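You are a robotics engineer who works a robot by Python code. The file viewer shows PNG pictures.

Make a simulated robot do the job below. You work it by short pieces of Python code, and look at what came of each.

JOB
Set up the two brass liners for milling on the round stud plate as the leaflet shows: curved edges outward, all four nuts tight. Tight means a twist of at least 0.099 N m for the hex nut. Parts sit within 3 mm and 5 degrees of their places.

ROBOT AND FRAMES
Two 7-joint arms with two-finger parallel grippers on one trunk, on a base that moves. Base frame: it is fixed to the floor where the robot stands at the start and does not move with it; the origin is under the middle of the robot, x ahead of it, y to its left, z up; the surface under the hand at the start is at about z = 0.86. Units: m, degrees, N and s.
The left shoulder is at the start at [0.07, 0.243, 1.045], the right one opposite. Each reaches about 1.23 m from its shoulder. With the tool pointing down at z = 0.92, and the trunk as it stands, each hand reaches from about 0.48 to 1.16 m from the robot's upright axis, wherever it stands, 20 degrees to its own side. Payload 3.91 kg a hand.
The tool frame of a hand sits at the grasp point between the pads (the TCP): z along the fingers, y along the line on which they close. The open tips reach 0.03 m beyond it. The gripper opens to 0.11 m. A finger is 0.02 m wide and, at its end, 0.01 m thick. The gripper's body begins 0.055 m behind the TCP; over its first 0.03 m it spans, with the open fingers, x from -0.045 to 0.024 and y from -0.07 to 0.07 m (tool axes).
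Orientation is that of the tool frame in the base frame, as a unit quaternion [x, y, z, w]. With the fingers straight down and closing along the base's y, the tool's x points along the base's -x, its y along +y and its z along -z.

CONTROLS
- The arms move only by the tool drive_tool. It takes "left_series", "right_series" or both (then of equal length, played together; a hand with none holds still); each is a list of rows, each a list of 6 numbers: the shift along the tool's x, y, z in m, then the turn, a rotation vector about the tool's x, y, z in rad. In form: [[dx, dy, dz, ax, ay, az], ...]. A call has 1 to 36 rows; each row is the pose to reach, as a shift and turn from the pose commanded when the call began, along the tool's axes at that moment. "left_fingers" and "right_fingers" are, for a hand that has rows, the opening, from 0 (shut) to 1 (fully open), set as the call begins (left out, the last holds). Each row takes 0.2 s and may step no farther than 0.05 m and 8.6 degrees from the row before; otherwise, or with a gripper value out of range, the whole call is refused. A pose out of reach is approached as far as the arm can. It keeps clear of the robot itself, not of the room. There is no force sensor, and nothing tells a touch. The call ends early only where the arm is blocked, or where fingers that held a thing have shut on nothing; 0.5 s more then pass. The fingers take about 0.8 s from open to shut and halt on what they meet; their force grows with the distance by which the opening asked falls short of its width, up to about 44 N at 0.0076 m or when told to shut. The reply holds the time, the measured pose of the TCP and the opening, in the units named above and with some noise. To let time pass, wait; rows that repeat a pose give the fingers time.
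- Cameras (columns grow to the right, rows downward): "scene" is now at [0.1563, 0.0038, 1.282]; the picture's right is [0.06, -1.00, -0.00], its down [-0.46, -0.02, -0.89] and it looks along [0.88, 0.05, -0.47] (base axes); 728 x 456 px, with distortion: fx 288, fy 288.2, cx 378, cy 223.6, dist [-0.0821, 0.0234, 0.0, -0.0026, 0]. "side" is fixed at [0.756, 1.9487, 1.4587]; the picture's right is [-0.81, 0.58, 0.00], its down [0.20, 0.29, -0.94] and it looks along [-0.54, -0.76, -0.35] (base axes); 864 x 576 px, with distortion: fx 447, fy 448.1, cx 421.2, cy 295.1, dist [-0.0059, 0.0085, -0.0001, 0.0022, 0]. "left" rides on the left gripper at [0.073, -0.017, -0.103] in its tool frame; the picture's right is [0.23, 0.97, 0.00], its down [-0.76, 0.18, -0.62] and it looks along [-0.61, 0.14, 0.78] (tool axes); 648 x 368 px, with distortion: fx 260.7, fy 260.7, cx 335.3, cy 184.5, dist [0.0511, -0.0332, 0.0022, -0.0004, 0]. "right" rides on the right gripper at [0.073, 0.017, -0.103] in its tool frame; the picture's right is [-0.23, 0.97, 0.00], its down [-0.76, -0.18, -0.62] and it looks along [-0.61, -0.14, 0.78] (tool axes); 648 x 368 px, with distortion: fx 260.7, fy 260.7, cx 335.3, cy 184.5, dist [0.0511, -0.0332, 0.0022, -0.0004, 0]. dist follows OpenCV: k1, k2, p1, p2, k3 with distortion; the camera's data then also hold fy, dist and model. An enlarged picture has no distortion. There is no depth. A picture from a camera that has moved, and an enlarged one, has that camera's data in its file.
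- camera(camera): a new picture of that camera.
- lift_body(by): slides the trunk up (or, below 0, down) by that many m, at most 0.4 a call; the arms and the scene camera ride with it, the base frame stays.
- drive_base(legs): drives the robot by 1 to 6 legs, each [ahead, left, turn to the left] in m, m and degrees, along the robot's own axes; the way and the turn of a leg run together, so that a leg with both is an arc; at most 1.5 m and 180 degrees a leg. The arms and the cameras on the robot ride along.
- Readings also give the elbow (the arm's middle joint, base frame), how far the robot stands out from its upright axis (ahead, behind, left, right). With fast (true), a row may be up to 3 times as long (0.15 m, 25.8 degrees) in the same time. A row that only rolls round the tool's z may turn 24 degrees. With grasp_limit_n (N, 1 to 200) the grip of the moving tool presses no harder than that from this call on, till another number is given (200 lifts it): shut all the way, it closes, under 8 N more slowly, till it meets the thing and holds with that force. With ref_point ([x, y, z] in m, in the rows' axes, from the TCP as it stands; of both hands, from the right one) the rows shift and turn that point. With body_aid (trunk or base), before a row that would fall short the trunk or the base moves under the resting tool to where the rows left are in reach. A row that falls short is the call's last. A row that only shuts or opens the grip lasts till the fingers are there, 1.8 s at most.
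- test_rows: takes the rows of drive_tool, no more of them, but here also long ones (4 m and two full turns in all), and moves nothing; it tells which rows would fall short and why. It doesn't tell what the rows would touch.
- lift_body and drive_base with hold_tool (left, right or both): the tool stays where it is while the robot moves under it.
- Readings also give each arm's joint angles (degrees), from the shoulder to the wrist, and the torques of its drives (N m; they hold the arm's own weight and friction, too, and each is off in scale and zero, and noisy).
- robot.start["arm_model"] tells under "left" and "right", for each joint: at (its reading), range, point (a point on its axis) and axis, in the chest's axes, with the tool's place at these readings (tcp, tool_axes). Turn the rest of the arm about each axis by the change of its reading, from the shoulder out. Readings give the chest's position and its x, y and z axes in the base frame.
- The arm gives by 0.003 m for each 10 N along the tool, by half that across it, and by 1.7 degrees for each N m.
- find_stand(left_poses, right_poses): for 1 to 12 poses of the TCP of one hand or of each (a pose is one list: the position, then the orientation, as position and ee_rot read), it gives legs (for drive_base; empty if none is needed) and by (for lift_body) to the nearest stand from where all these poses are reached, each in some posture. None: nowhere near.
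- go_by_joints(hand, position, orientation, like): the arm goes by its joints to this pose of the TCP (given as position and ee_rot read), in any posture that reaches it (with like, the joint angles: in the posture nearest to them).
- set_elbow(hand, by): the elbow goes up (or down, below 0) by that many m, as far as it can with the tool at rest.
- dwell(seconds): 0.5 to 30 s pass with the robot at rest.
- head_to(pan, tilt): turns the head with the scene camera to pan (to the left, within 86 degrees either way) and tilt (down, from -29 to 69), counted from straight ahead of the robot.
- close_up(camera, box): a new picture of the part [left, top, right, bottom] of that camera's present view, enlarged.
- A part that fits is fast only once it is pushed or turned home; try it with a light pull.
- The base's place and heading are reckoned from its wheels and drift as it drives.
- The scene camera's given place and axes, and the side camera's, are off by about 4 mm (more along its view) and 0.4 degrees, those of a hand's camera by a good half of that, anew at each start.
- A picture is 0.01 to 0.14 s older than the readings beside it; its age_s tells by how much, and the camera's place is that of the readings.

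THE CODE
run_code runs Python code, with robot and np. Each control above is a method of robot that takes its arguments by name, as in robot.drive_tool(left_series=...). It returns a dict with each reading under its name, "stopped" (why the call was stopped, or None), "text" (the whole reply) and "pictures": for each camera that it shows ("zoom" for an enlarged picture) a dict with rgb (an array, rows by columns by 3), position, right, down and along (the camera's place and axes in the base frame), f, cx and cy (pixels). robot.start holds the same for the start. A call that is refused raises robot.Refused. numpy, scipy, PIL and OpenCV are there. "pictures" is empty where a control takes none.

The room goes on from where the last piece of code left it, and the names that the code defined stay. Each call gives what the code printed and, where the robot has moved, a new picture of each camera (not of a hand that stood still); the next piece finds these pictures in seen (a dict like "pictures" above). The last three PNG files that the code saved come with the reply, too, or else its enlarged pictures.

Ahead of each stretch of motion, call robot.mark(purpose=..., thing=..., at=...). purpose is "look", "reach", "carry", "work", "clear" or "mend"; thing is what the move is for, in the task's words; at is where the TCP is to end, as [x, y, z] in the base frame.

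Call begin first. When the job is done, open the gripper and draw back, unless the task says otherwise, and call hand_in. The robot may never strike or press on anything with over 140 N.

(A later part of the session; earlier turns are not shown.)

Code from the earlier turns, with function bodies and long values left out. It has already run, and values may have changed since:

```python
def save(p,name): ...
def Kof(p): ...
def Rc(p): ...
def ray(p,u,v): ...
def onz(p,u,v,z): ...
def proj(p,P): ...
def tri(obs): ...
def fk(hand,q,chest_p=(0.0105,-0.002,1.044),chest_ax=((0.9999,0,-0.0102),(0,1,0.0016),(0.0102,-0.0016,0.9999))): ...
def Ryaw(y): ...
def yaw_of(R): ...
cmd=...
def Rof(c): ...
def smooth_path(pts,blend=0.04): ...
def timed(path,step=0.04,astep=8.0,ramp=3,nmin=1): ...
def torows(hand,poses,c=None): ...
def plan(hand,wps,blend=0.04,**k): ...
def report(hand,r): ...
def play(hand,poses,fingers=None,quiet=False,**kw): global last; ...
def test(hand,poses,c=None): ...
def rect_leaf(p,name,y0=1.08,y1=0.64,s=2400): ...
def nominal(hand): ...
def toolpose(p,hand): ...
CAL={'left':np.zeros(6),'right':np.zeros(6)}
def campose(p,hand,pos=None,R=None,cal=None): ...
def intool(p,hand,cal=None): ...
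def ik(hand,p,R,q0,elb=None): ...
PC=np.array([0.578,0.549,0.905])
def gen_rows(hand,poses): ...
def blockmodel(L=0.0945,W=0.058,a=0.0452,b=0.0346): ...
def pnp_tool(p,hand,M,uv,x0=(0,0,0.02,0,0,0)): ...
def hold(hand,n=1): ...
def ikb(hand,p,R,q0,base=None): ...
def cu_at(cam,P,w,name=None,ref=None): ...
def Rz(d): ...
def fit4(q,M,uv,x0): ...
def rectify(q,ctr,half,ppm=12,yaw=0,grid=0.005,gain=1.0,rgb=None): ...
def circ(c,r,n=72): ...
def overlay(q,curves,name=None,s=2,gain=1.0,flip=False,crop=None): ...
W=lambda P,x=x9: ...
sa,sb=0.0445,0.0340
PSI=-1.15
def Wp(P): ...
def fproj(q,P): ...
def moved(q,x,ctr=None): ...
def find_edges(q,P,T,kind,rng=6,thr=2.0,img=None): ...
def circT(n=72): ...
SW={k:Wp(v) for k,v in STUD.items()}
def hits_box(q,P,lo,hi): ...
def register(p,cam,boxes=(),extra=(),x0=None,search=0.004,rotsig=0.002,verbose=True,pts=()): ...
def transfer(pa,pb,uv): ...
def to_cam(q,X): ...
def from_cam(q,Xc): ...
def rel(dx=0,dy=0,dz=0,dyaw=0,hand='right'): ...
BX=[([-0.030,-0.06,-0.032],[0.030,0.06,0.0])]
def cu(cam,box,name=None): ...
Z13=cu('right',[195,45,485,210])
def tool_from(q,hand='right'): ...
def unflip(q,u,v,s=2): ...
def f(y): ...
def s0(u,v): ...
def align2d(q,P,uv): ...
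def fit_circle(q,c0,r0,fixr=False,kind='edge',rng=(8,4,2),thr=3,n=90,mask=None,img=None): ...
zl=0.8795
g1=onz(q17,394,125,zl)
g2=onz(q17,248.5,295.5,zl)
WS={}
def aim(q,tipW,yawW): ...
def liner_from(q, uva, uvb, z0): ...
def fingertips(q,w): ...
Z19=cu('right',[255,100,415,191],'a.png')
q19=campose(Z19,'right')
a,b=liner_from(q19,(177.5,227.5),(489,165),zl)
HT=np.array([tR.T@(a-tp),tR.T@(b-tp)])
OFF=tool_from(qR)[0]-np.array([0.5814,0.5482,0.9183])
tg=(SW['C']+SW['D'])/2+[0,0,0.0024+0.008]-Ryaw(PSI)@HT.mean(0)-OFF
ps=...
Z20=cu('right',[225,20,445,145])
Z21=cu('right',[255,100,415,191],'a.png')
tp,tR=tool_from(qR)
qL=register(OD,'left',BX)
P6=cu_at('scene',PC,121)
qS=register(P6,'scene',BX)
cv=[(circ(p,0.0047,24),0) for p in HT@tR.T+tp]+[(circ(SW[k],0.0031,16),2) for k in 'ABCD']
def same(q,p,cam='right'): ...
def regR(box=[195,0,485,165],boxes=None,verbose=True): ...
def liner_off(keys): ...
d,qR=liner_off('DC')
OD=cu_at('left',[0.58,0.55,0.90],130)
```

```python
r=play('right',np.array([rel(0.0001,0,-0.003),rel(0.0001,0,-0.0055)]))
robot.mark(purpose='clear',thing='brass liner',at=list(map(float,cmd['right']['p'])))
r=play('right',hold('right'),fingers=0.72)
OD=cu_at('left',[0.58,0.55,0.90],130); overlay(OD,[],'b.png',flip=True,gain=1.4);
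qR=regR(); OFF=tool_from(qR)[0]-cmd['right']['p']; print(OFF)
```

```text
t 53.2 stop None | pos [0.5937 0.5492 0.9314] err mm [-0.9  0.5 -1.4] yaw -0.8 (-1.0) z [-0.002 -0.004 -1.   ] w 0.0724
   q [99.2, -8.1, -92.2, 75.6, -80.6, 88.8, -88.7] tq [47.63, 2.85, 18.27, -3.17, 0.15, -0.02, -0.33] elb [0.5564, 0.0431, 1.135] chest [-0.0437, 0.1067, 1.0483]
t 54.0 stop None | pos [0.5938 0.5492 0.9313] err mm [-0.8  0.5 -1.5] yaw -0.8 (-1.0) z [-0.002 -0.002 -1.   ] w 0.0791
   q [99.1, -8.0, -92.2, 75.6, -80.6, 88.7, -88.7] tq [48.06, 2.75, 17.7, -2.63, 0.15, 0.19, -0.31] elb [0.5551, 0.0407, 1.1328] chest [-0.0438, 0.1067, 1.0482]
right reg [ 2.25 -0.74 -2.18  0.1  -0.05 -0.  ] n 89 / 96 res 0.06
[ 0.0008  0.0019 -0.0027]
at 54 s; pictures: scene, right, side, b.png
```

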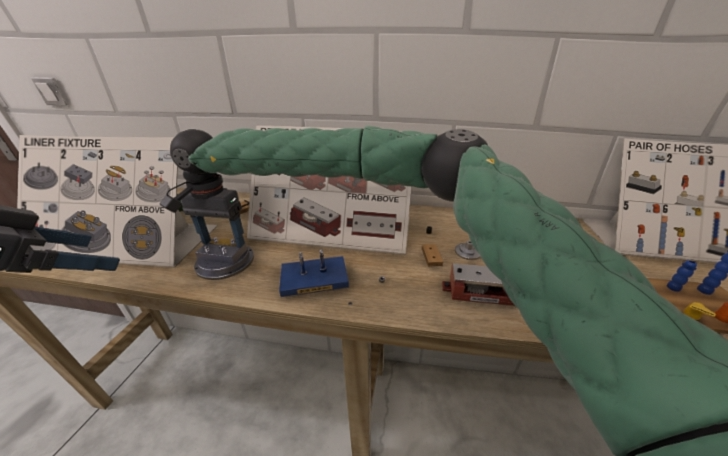

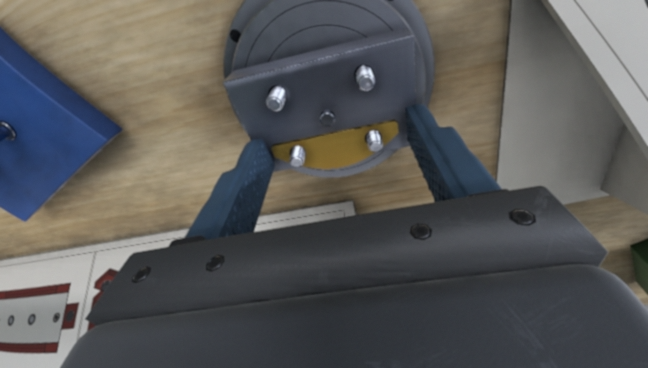

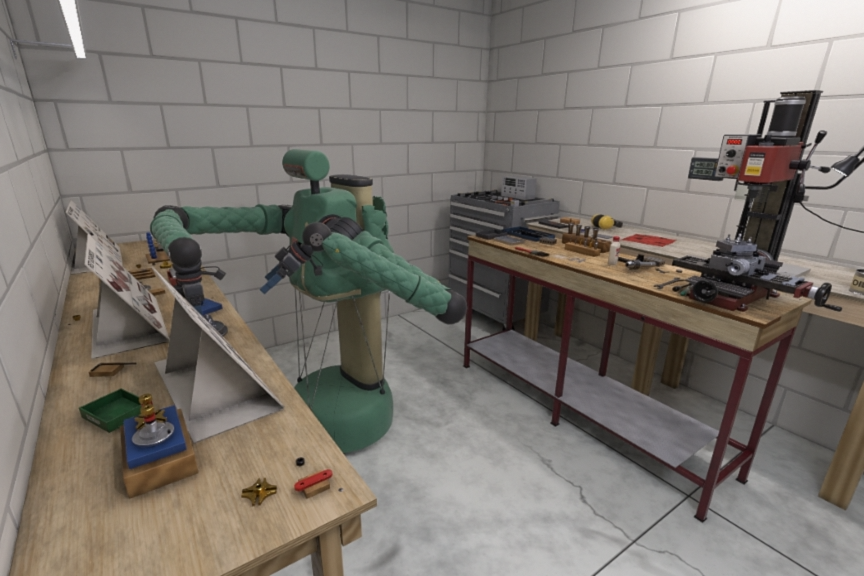

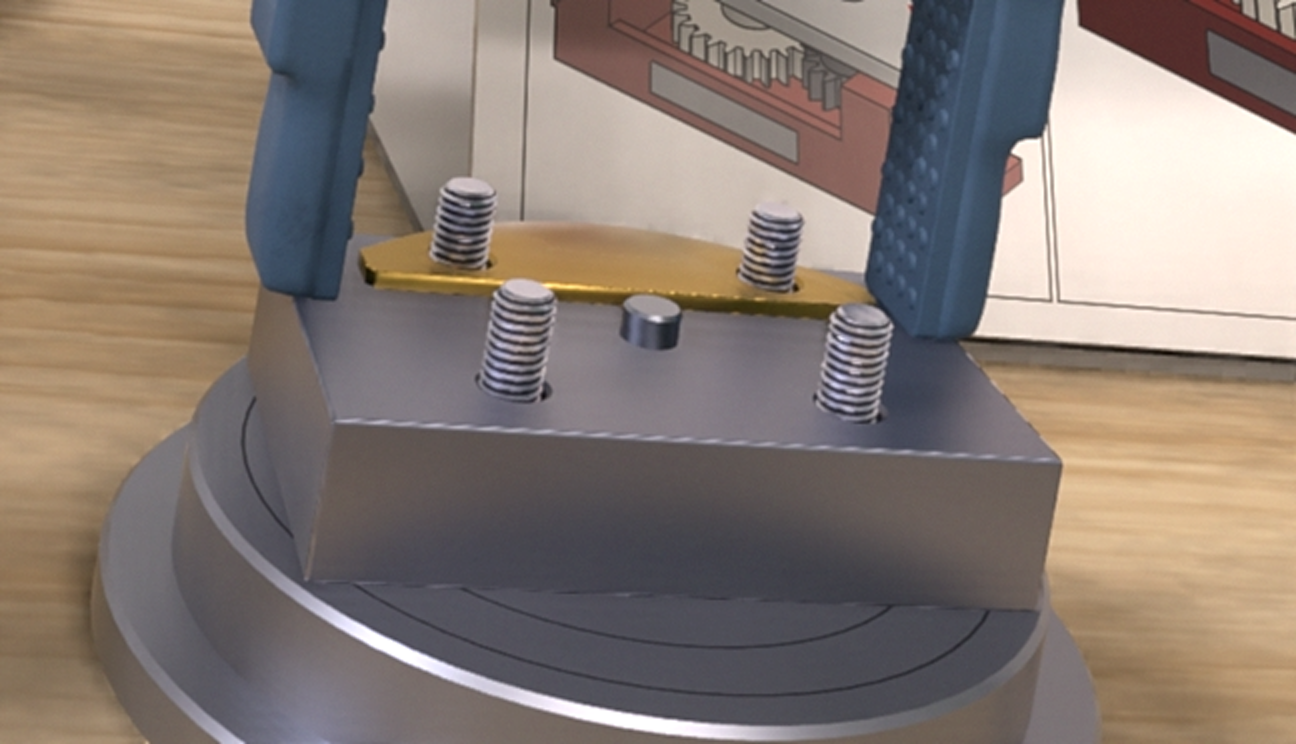

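```python
c2=(g1+g2)/2; e2=np.array([np.cos(np.radians(37.3)),np.sin(np.radians(37.3)),0]); t2=c2-0.0065*e2-[0.001,0.002,0]
robot.mark(purpose='reach',thing='brass liner',at=[float(t2[0]),float(t2[1]),0.905])
ps=plan('right',[rel(0,0,0.065),[0.61,0.08,1.0,-75],[t2[0]-0.008,t2[1]+0.012,0.98,-142.7],[t2[0],t2[1],0.923,-142.7]],blend=[0.04,0.12,0.04],step=0.046)
test('right',ps)
r=play('right',ps)
Z23=cu('right',[235,65,435,179],'a.png'); q23=campose(Z23,'right'); tp,tR=tool_from(q23); print(tp,yaw_of(tR),tR[:,2])
P9=cu_at('scene',[0.78,-0.25,0.885],80,'b.png')
```

```text
every row is in reach
t 59.7 stop None | pos [ 0.7807 -0.2571  0.9229] err mm [ 0.6  1.7 -0.1] yaw -142.7 (-142.7) z [ 0.  0. -1.] w 0.0791
   q [106.6, 62.7, -104.5, 98.0, -82.8, 89.0, 4.1] tq [37.88, -10.38, 20.1, -2.25, -0.03, 0.24, -0.29] elb [0.3772, -0.5631, 1.1238] chest [-0.0445, 0.1007, 1.0491]
[ 0.7816 -0.2557  0.9239] -142.6382101976856 [ 0.0019 -0.0016 -1.    ]
at 60 s; pictures: scene, right, side, a.png, b.png
```

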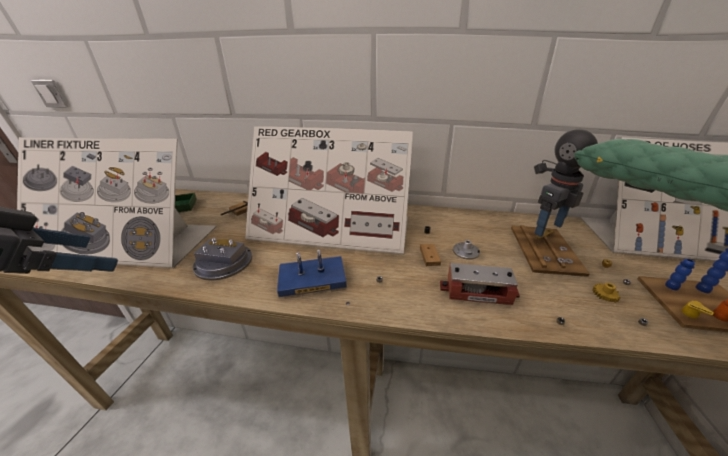

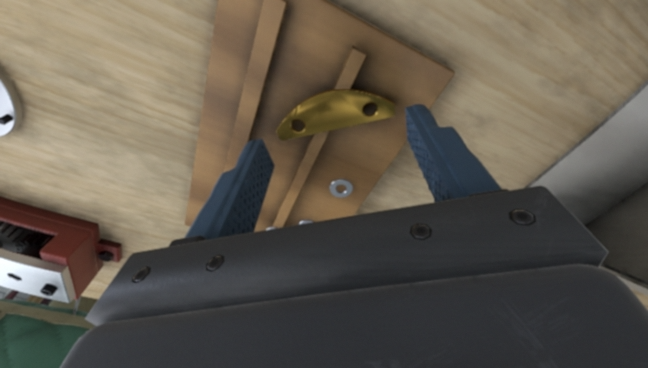

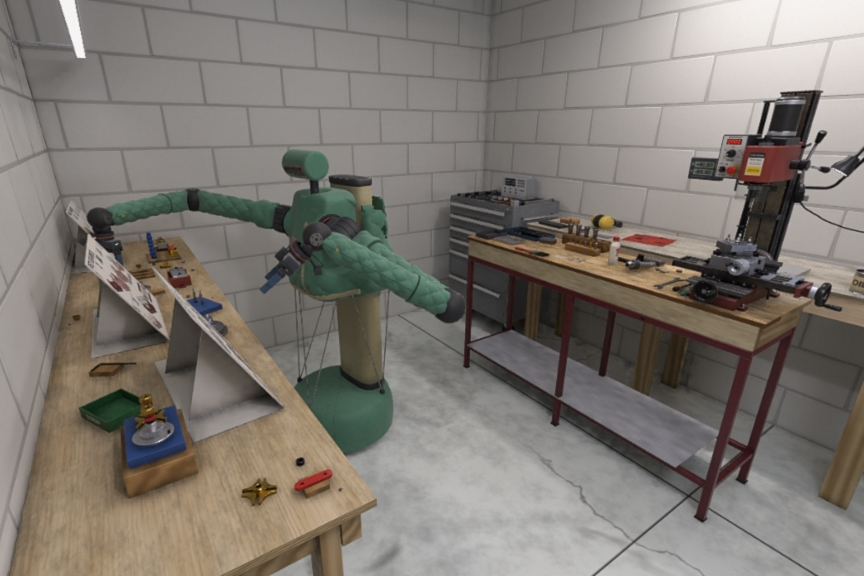

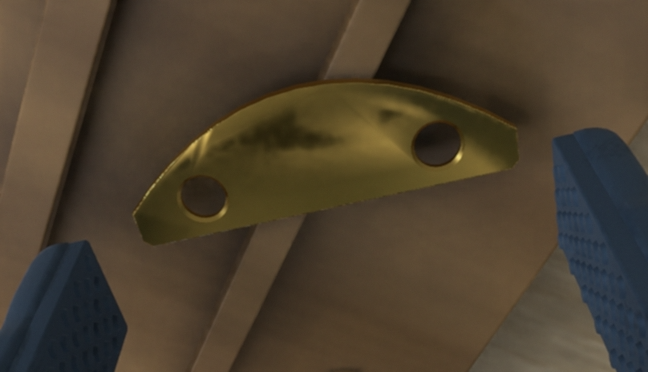

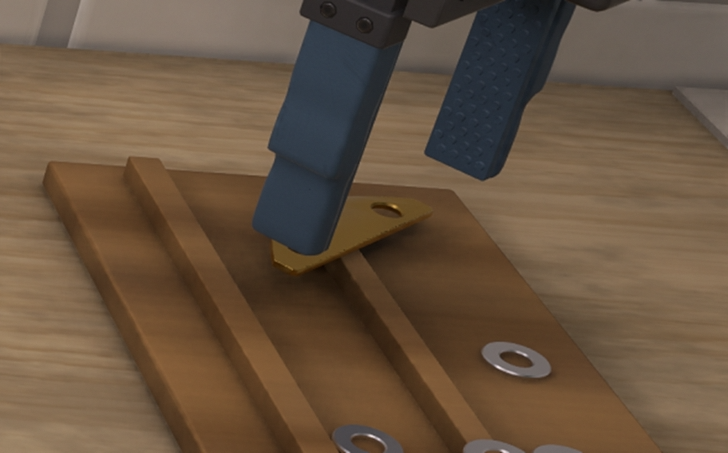

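```python
a,b=liner_from(q23,(203.5,198.5),(438,144),zl); print(a,b,tR.T@(a-tp),tR.T@(b-tp))
ft=fingertips(q23,0.0791); q9=align2d(P9,ft[[0,3]],[(425,153),(483,180)]); print(tri([(q23,438,144),(q9,387,209.5)]))
c=(a+b)/2; ey=(b-a)/sa; yw=np.degrees(np.arctan2(ey[1],ey[0]))-90; ex=Ryaw(yw)[:,0]
tip=c-0.0065*ex+[0,0,-0.0045]; print(tip,yw)
print('rail edge',onz(q23,104,0,c[2]-0.0025),onz(q23,43,240,c[2]-0.0025),'finger corner',tip-ey*0.0506+ex*0.01)
g=aim(q23,tip,yw); print(g-rel())
assert np.abs(g-rel())[:2].max()<0.004
r=play('right',plan('right',[g+[0,0,0.009,0],g],step=0.007,blend=0.004,ramp=2))
Z24=cu('right',[245,85,425,187],'a.png'); q24=campose(Z24,'right'); tp,tR=tool_from(q24); print(tp,yaw_of(tR),tR[:,2])
P9=cu_at('scene',[0.78,-0.25,0.885],80,'b.png')
```

```text
[ 0.7739 -0.2345  0.8805] [ 0.8012 -0.2696  0.8805] [ 0.0067 -0.0216  0.0434] [0.0071 0.0229 0.0435]
align [-5.774  -0.5673] [ 1.4  0.2 -1.4 -0.2]
(array([ 0.8009, -0.2699,  0.8797]), [array([0.3, 0.3]), array([-0.6,  0.1])])
[ 0.7824 -0.2561  0.876 ] -142.0996694359086
rail edge [ 0.7997 -0.208   0.878 ] [ 0.7512 -0.2086  0.878 ] finger corner [ 0.7592 -0.21    0.876 ]
[ 0.0008 -0.0004 -0.018   0.5385]
t 60.8 stop None | pos [ 0.782  -0.2568  0.9059] err mm [1.1 2.4 0.9] yaw -142.2 (-142.2) z [ 0.0006 -0.0019 -1.    ] w 0.0791
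   q [105.3, 62.8, -104.7, 98.0, -83.5, 87.8, 3.5] tq [38.21, -9.85, 19.99, -2.56, 0.08, 0.19, -0.35] elb [0.3731, -0.5611, 1.1141] chest [-0.0445, 0.1007, 1.0491]
[ 0.7816 -0.2577  0.9061] -142.26024842323713 [-0.0028 -0.0028 -1.    ]
at 61 s; pictures: scene, right, side, a.png, b.png
```

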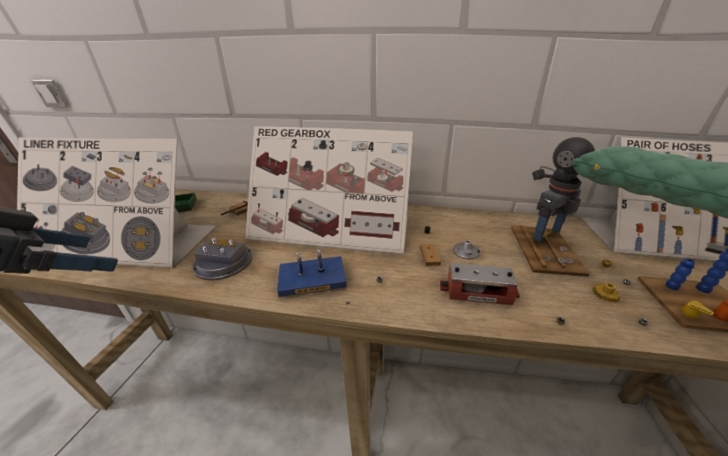

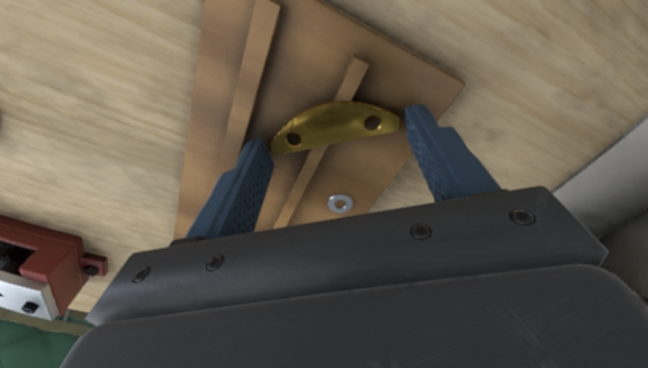

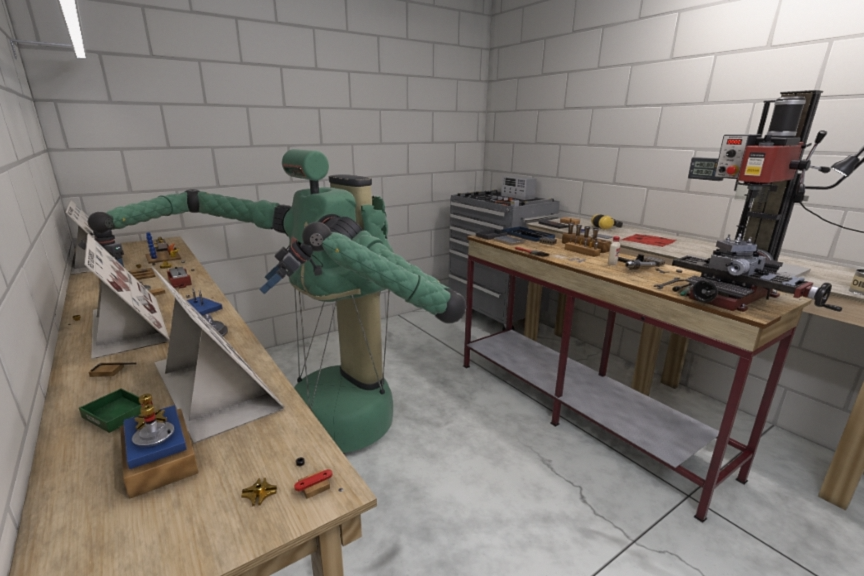

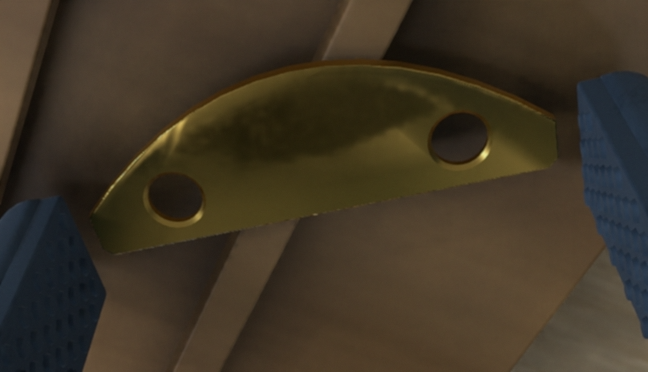

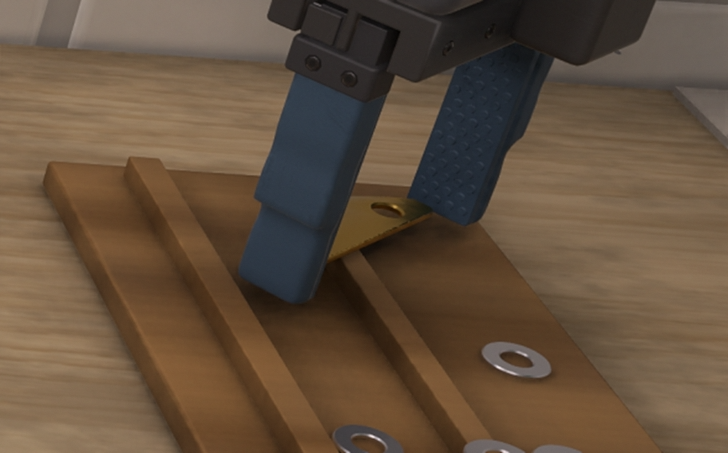

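```python
a,b=liner_from(q24,(174.5,199.5),(460,141),zl); HT=np.array([tR.T@(a-tp),tR.T@(b-tp)]); print(HT)
dz=min(0,0.0252-HT[:,2].mean()); print(dz)
r=play('right',np.array([rel(0,0,dz)]*3) if dz<-0.0004 else hold('right'),fingers=0.0)
Z25=cu('right',[245,85,425,187],'a.png')
assert abs(r['right_width']-0.0726)<0.001
HT[:,2]+=dz; HT[:,1]-=HT[:,1].mean()-0.0002
tg=(SW['A']+SW['B'])/2+[0,0,0.0024+0.0065]-Ryaw(PSI)@HT.mean(0)-[0.0012,0.0018,-0.0035]; print(tg)
robot.mark(purpose='carry',thing='brass liner',at=list(map(float,tg-[0,0,0.015])))
ps=plan('right',[rel(-0.003,0.003,0.08),[0.61,0.06,1.0,-70],[tg[0],tg[1],0.995,-1.0],list(tg)+[-1.0]],blend=[0.04,0.12,0.035],step=0.044)
test('right',ps)
r=play('right',ps)
Z26=cu('right',[245,85,425,187])
OD=cu_at('left',[0.57,0.55,0.90],130); qL=register(OD,'left',BX)
P6=cu_at('scene',PC,121); qS=register(P6,'scene',BX)
d,qR=liner_off('AB'); tp,tR=tool_from(qR)
cv=[(circ(p,0.0047,24),0) for p in HT@tR.T+tp]+[(circ(SW[k],0.0031,16),2) for k in 'ABCD']
overlay(same(qR,Z26),cv,'a.png',gain=1.5); overlay(qL,cv,'b.png',flip=True,gain=1.4); overlay(qS,cv,'c.png',gain=1.5,s=3,crop=[170,90,600,340]);
```

```text
[[ 0.0069 -0.0221  0.0262]
 [ 0.0064  0.0224  0.0262]]
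-0.0010039798655117754
t 62.0 stop None | pos [ 0.7827 -0.2575  0.9055] err mm [1.8 1.7 1.5] yaw -142.2 (-142.2) z [-0.0031 -0.0032 -1.    ] w 0.0724
   q [105.2, 62.7, -104.7, 98.0, -83.5, 87.8, 3.5] tq [37.27, -9.72, 19.31, -1.83, 0.08, 0.18, -0.31] elb [0.3753, -0.5616, 1.1109] chest [-0.0446, 0.1007, 1.0491]
[0.5698 0.5485 0.9493]
every row is in reach
t 68.1 stop None | pos [0.5697 0.5487 0.9494] err mm [-0.1  0.2  0.1] yaw -1.0 (-1.0) z [-0.    -0.004 -1.   ] w 0.0724
   q [100.8, -7.8, -91.8, 78.5, -79.2, 88.7, -85.9] tq [47.98, 3.04, 19.38, -3.73, 0.14, 0.29, -0.32] elb [0.5553, 0.0433, 1.1484] chest [-0.0455, 0.1069, 1.0497]
left reg [-0.63  0.59 -0.56 -0.1  -0.02  0.  ] n 96 / 96 res 0.01
scene reg [-0.06 -0.4   0.19  0.14  0.05  0.  ] n 96 / 96 res 0.04
right reg [ 1.56  0.28 -2.1   0.07 -0.07 -0.  ] n 96 / 96 res 0.02
[[-0.19, -0.28, 10.14], [0.24, -0.29, 10.0]]
at 68 s; pictures: scene, right, side, a.png, b.png, c.png
```

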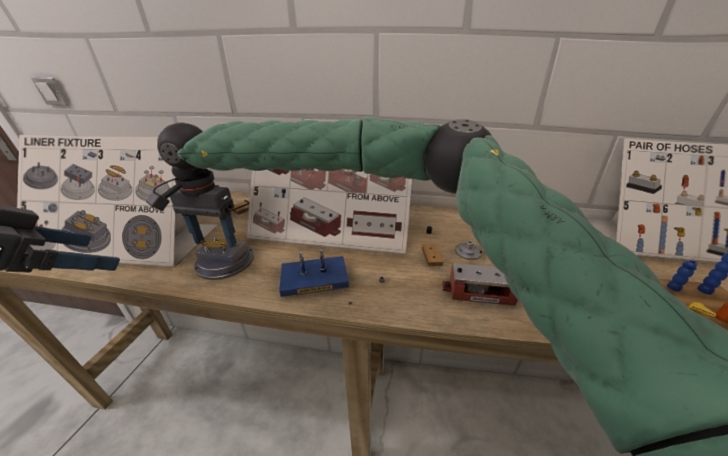

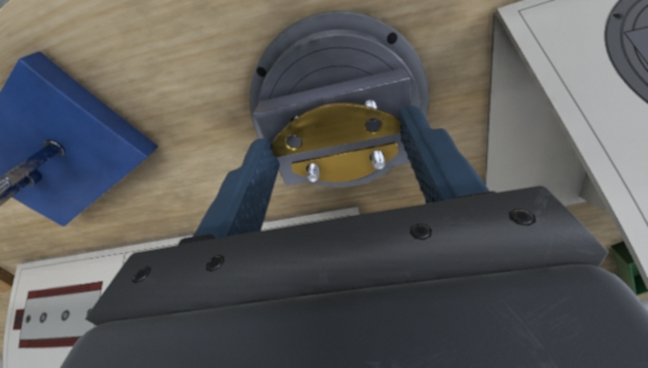

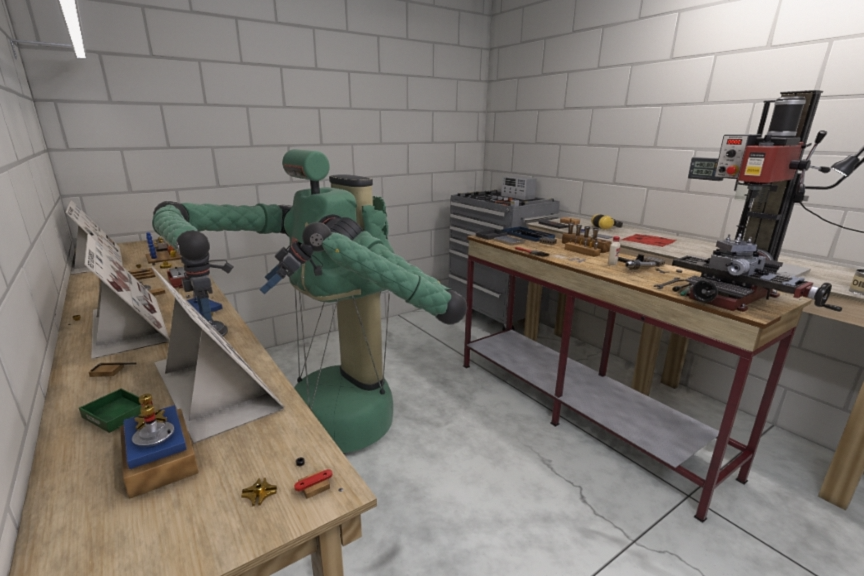

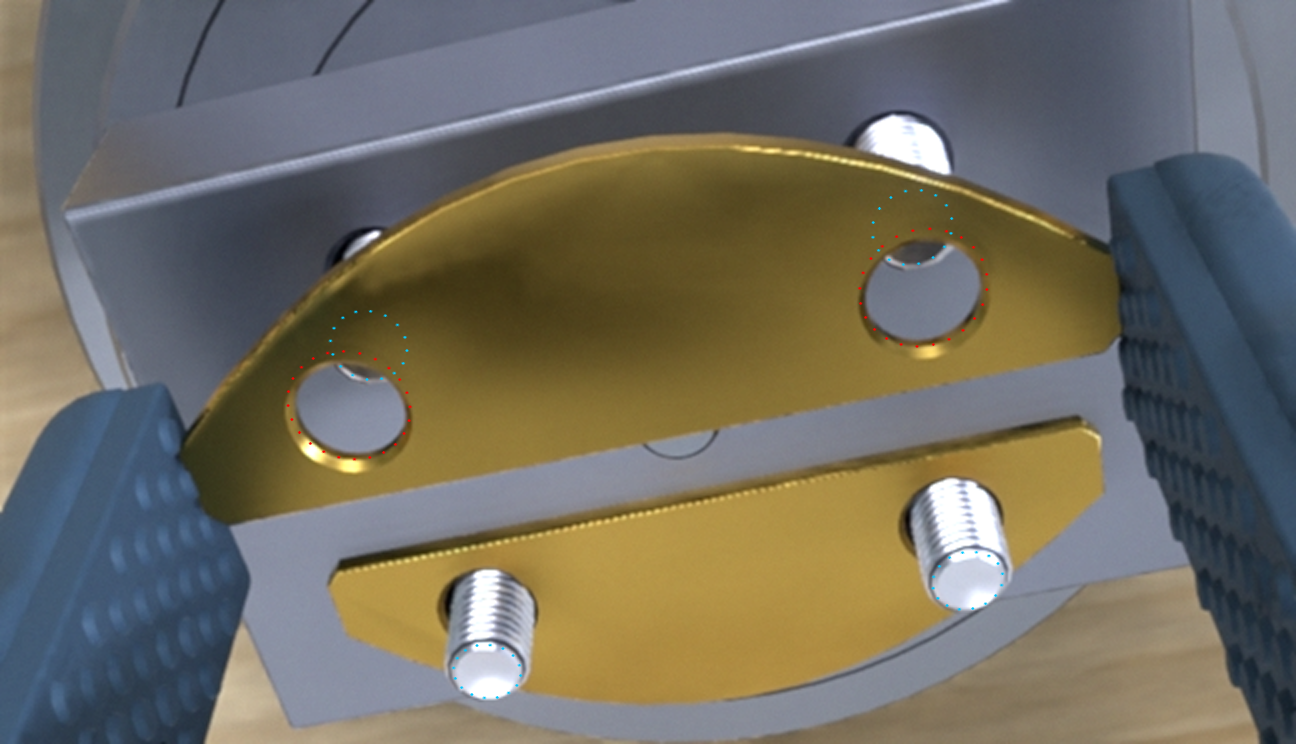

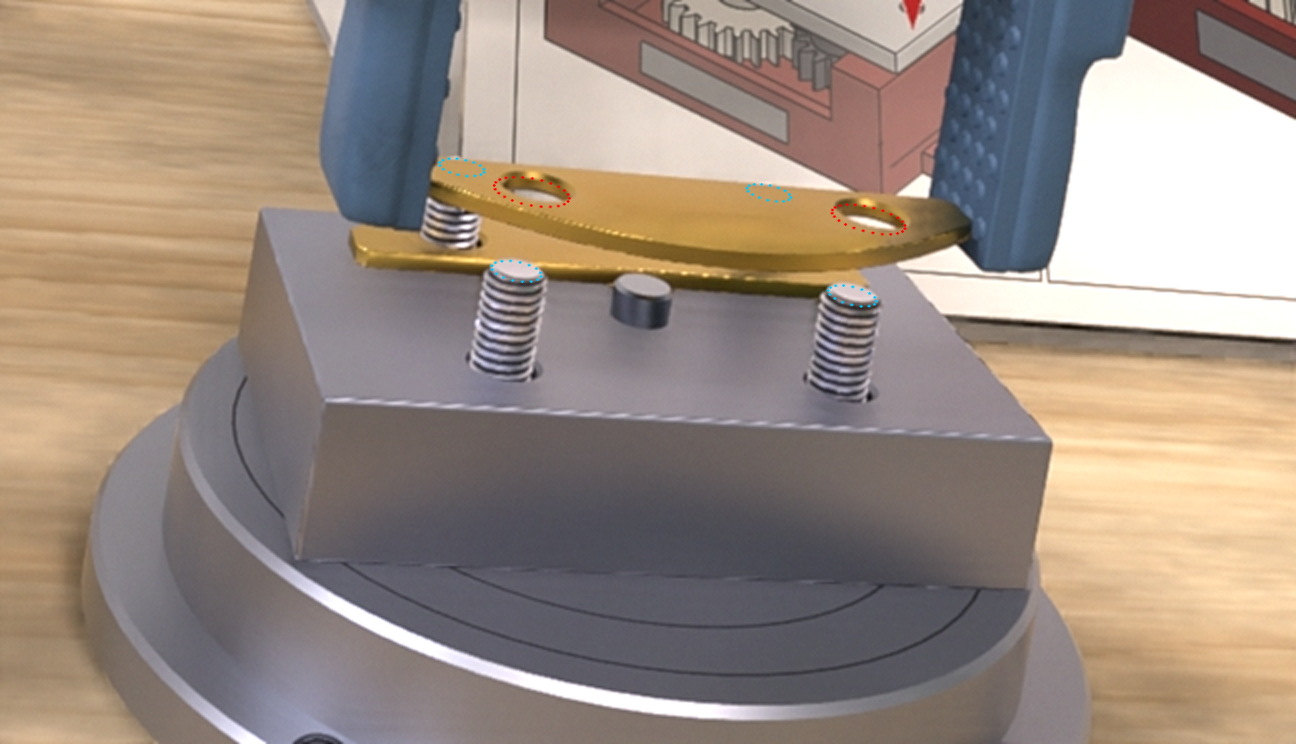

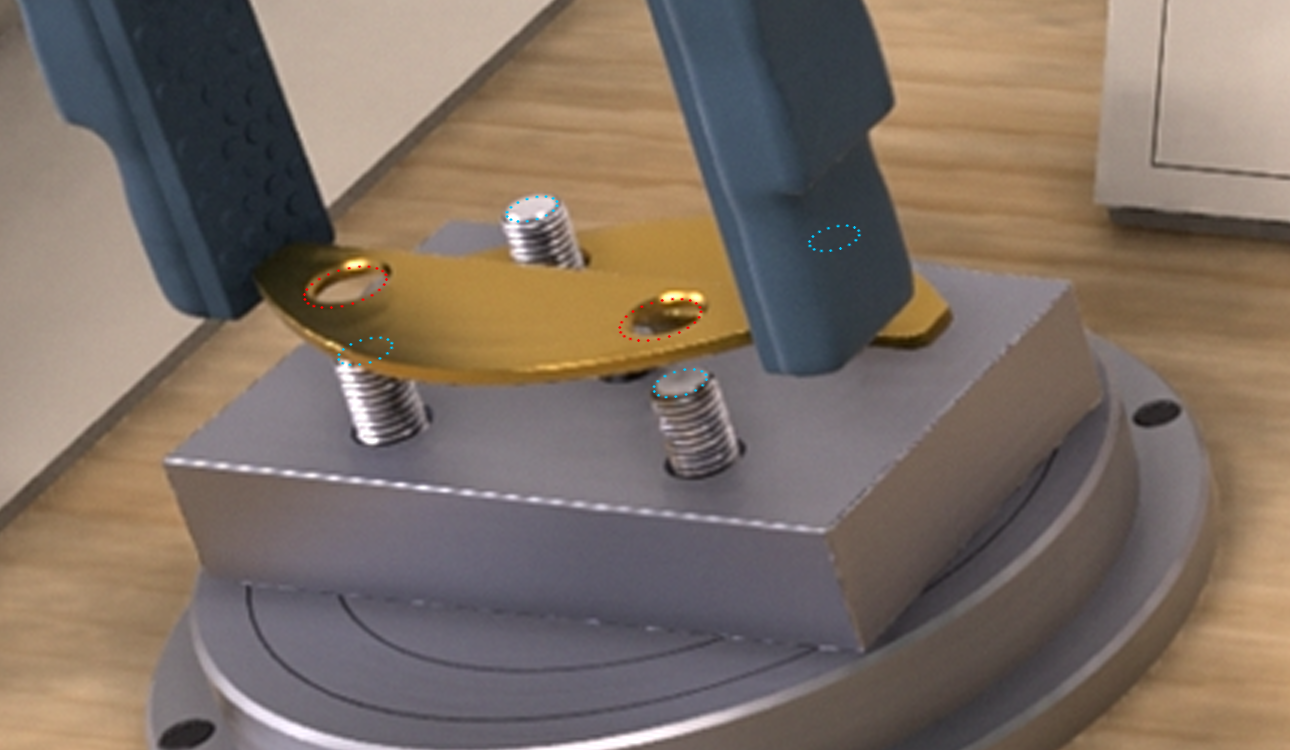

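```python
q26=same(qR,Z26); XX=[]
for ur,ul in [((174.25,207.5),(870,212)),((461.75,148.25),(537,186))]:
    X,e=tri([(q26,*ur),(qL,*unflip(qL,*ul))]); XX.append(tR.T@(X-tp)); print(e)
HT=np.array(XX); print(HT)
d,qR=liner_off('AB')
r=play('right',np.array([rel(-d[0],-d[1],-0.003),rel(-d[0],-d[1],-(d[2]-0.0036))]))
d,qR=liner_off('AB')
assert np.hypot(*d[:2])<0.001
r=play('right',np.array([rel(-d[0],-d[1],z) for z in (-0.0005,-0.002,-0.004,-0.006)]))
d,qR=liner_off('AB')
Z22=cu('right',[245,85,425,187],'a.png'); OD=cu_at('left',[0.58,0.55,0.90],130); overlay(OD,[],'b.png',flip=True,gain=1.4);
```

```text
[array([-0.8, -0.1]), array([0.5, 0.1])]
[array([-2.1, -0.5]), array([1.2, 0.5])]
[[ 0.0065 -0.0222  0.0244]
 [ 0.0062  0.0221  0.0244]]
right reg [ 1.56  0.28 -2.15  0.07 -0.08 -0.  ] n 96 / 96 res 0.03
[[0.2, -0.42, 10.85], [0.41, -0.63, 10.73]]
t 68.8 stop None | pos [0.5694 0.5485 0.9415] err mm [-0.1 -0.5 -0.6] yaw -1.0 (-1.0) z [-0.002 -0.004 -1.   ] w 0.0724
   q [100.4, -7.8, -92.1, 78.5, -79.5, 88.4, -85.8] tq [49.12, 3.51, 19.41, -3.06, -0.01, 0.19, -0.22] elb [0.5524, 0.0412, 1.1426] chest [-0.0454, 0.1069, 1.0497]
right reg [ 1.57 -1.08 -1.25  0.02 -0.05 -0.  ] n 96 / 96 res 0.01
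[[0.54, -1.08, 5.1], [0.69, -1.29, 5.02]]
Traceback (most recent call last):
  File "code51", line 9, in <module>
    assert np.hypot(*d[:2])<0.001
           ^^^^^^^^^^^^^^^^^^^^^^
AssertionError
at 69 s; pictures: scene, right, side, 176_zoom.png, 178_zoom.png
```

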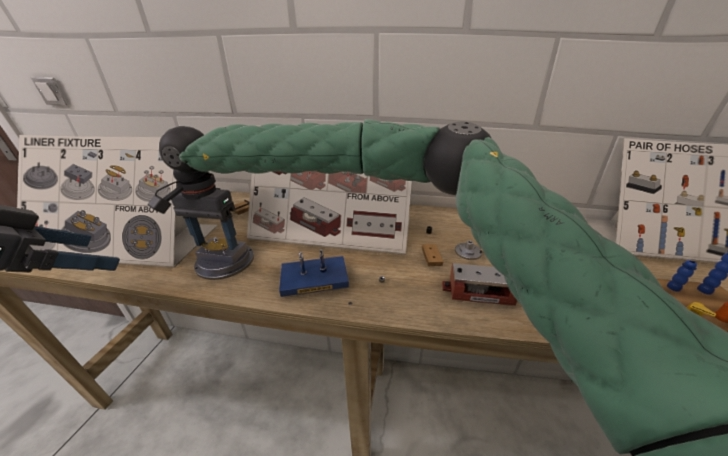

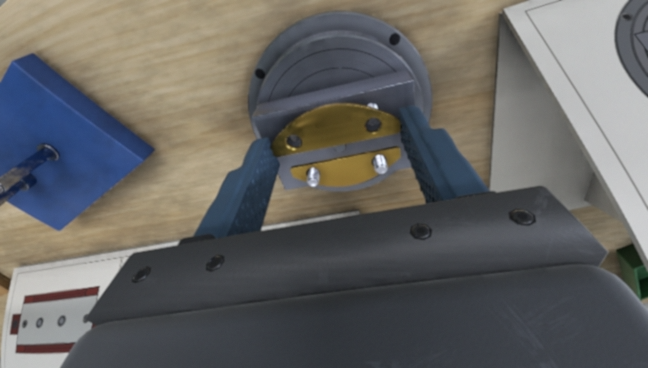

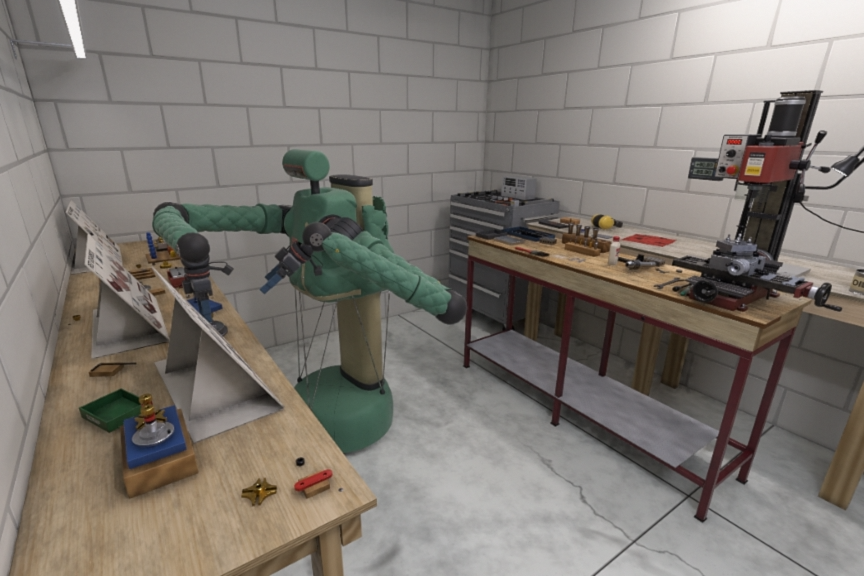

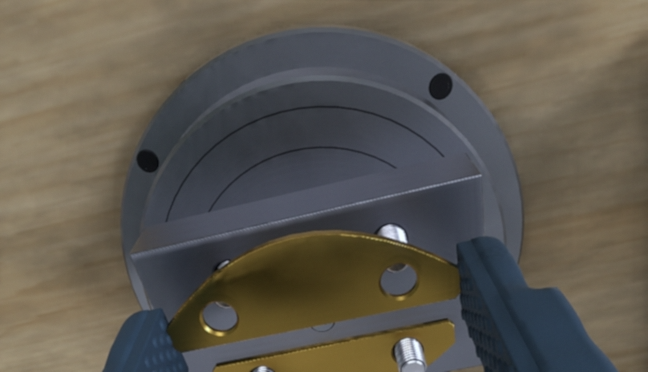

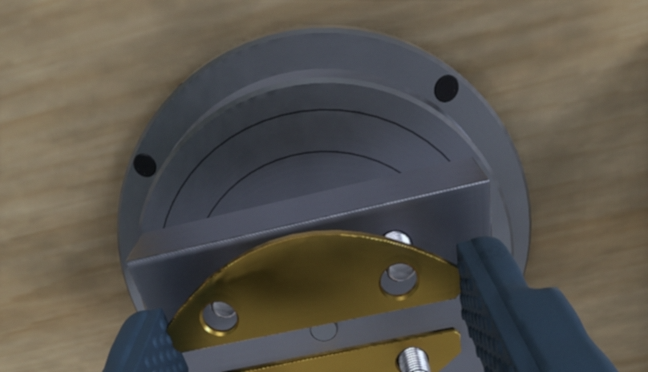

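```python
d,qR=liner_off('AB')
assert np.hypot(*d[:2])<0.0016
r=play('right',np.array([rel(-d[0],-d[1],z) for z in (-0.0004,-0.0012,-0.0025,-0.004,-0.006)]))
d,qR=liner_off('AB')
Z22=cu('right',[245,85,425,187],'a.png'); OD=cu_at('left',[0.58,0.55,0.90],130); overlay(OD,[],'b.png',flip=True,gain=1.4);
```

```text
right reg [ 1.58 -1.08 -1.26  0.02 -0.06 -0.  ] n 96 / 96 res 0.02
[[0.55, -1.09, 5.09], [0.69, -1.3, 5.0]]
t 70.2 stop None | pos [0.5686 0.5509 0.9338] err mm [-0.3  0.7 -2.3] yaw -1.0 (-1.0) z [-0.    -0.004 -1.   ] w 0.0724
   q [100.0, -8.0, -92.4, 78.5, -79.8, 88.1, -85.7] tq [48.47, 3.07, 19.17, -3.34, 0.12, 0.26, -0.28] elb [0.5528, 0.0419, 1.1376] chest [-0.0454, 0.1069, 1.0497]
right reg [ 2.46  0.2  -1.37  0.03 -0.06 -0.  ] n 96 / 96 res 0.02
[[-0.51, 0.5, -2.62], [-0.39, 0.3, -2.79]]
at 70 s; pictures: scene, right, side, a.png, b.png
```

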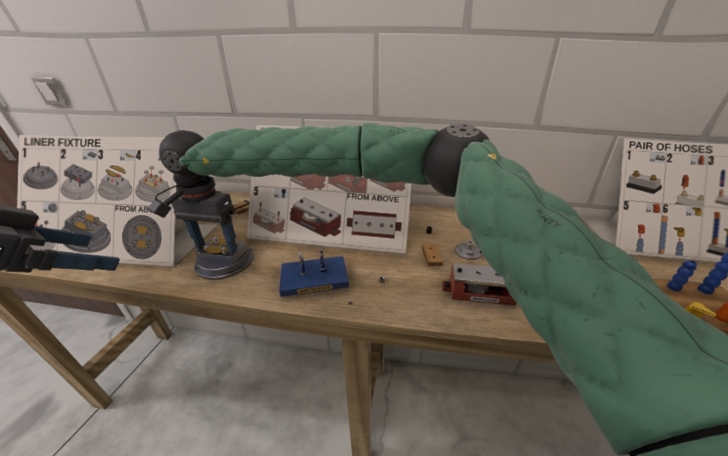

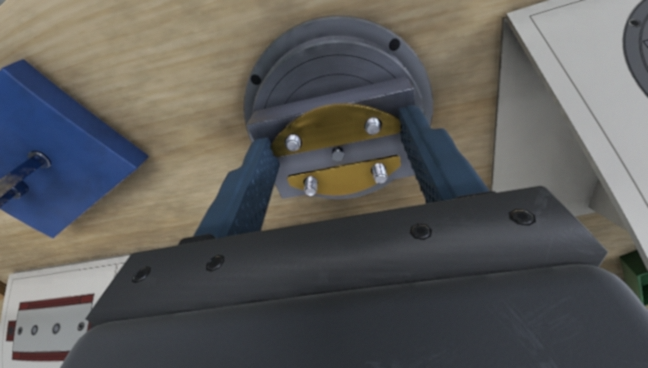

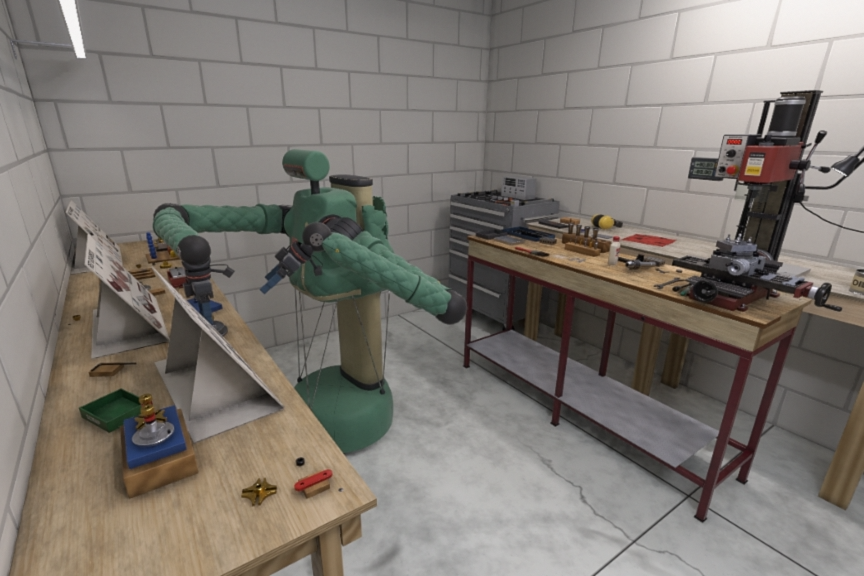

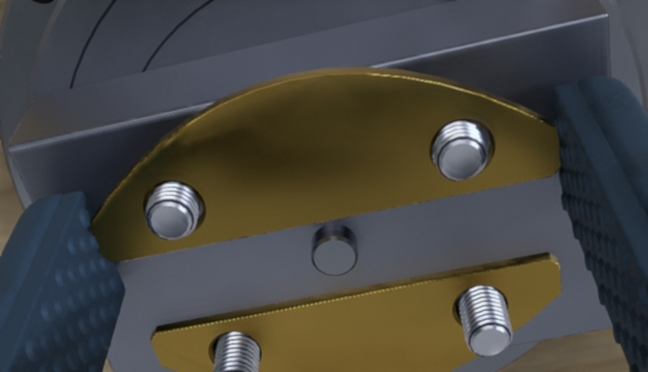

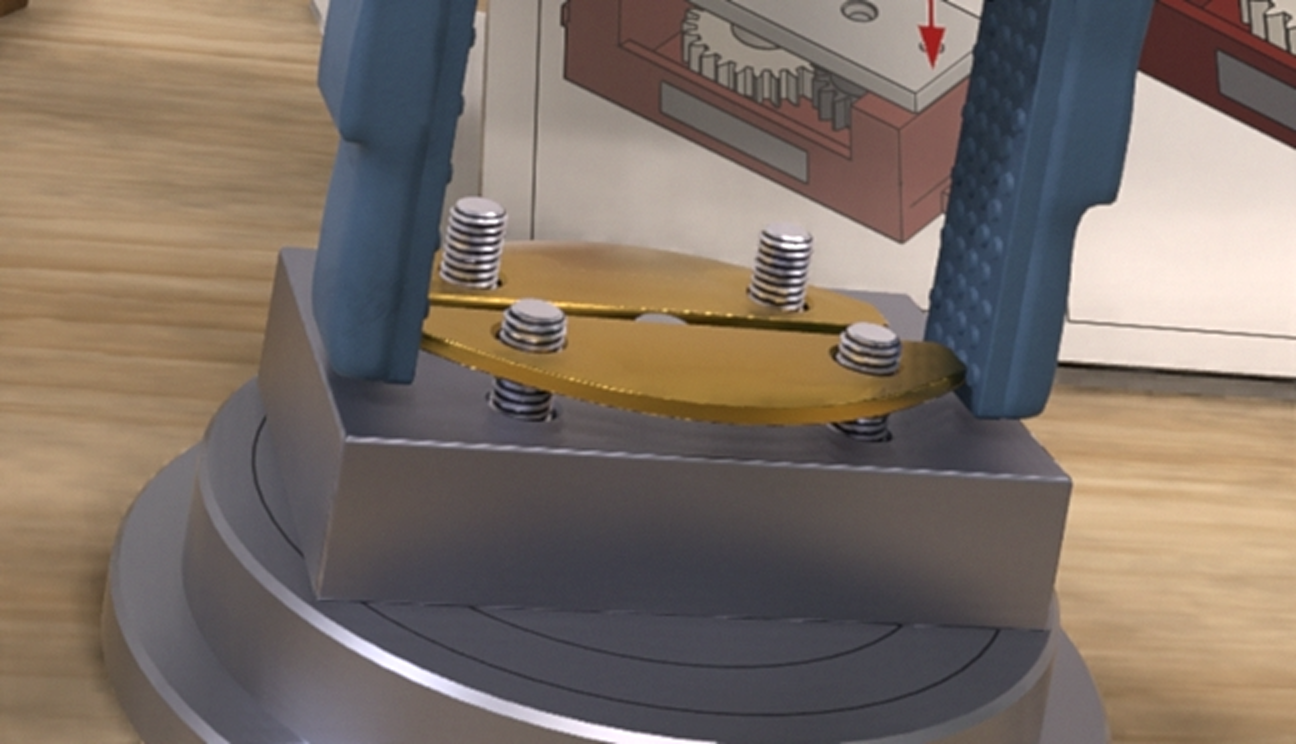

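```python
r=play('right',np.array([rel(0.0003,-0.0002,-0.0025),rel(0.0003,-0.0002,-0.0038)]),quiet=True)
robot.mark(purpose='clear',thing='brass liner',at=list(map(float,cmd['right']['p'])))
r=play('right',hold('right'),fingers=0.72)
OD=cu_at('left',[0.58,0.55,0.90],130); overlay(OD,[],'c.png',flip=True,gain=1.4);
qR=regR(); OFF=tool_from(qR)[0]-cmd['right']['p']; print(OFF)
t=WS['w2']-[0.001,0.002,0]
robot.mark(purpose='reach',thing='washer',at=[float(t[0]),float(t[1]),0.905])
ps=plan('right',[rel(0,0,0.06),[0.60,0.08,0.995,-1],[t[0]-0.004,t[1]+0.012,0.98,-1],[t[0],t[1],0.925,-1]],blend=[0.04,0.12,0.04],step=0.046)
r=play('right',ps)
Z27=cu('right',[265,75,405,155],'a.png'); q27=campose(Z27,'right'); tp,tR=tool_from(q27); print(tp,yaw_of(tR),tR[:,2])
P9=cu_at('scene',[0.67,-0.25,0.885],80,'b.png')
```

```text
t 72.0 stop None | pos [0.5684 0.5504 0.9318] err mm [-0.8  0.4 -0.5] yaw -1.0 (-1.0) z [-0.    -0.002 -1.   ] w 0.0793
   q [99.8, -7.9, -92.5, 78.6, -80.0, 87.8, -85.6] tq [47.73, 2.95, 17.69, -2.84, 0.07, 0.18, -0.33] elb [0.5532, 0.0413, 1.1389] chest [-0.0456, 0.1068, 1.0498]
right reg [ 0.95 -0.05 -3.11  0.06 -0.04 -0.  ] n 96 / 96 res 0.02
[ 0.0011  0.001  -0.0022]
t 77.3 stop None | pos [ 0.6678 -0.2524  0.9265] err mm [ 0.7 -0.1  1.5] yaw -1.0 (-1.0) z [-0.002 -0.002 -1.   ] w 0.0793
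   q [98.6, 71.9, -92.2, 114.1, -85.3, 94.2, -129.5] tq [30.86, -6.58, 19.13, -1.34, 0.08, 0.21, -0.24] elb [0.309, -0.6058, 1.0787] chest [-0.0452, 0.1005, 1.0498]
[ 0.6667 -0.2521  0.9268] -1.1528724248220474 [-0.0001 -0.0007 -1.    ]
at 77 s; pictures: scene, right, side, c.png, a.png, b.png
```

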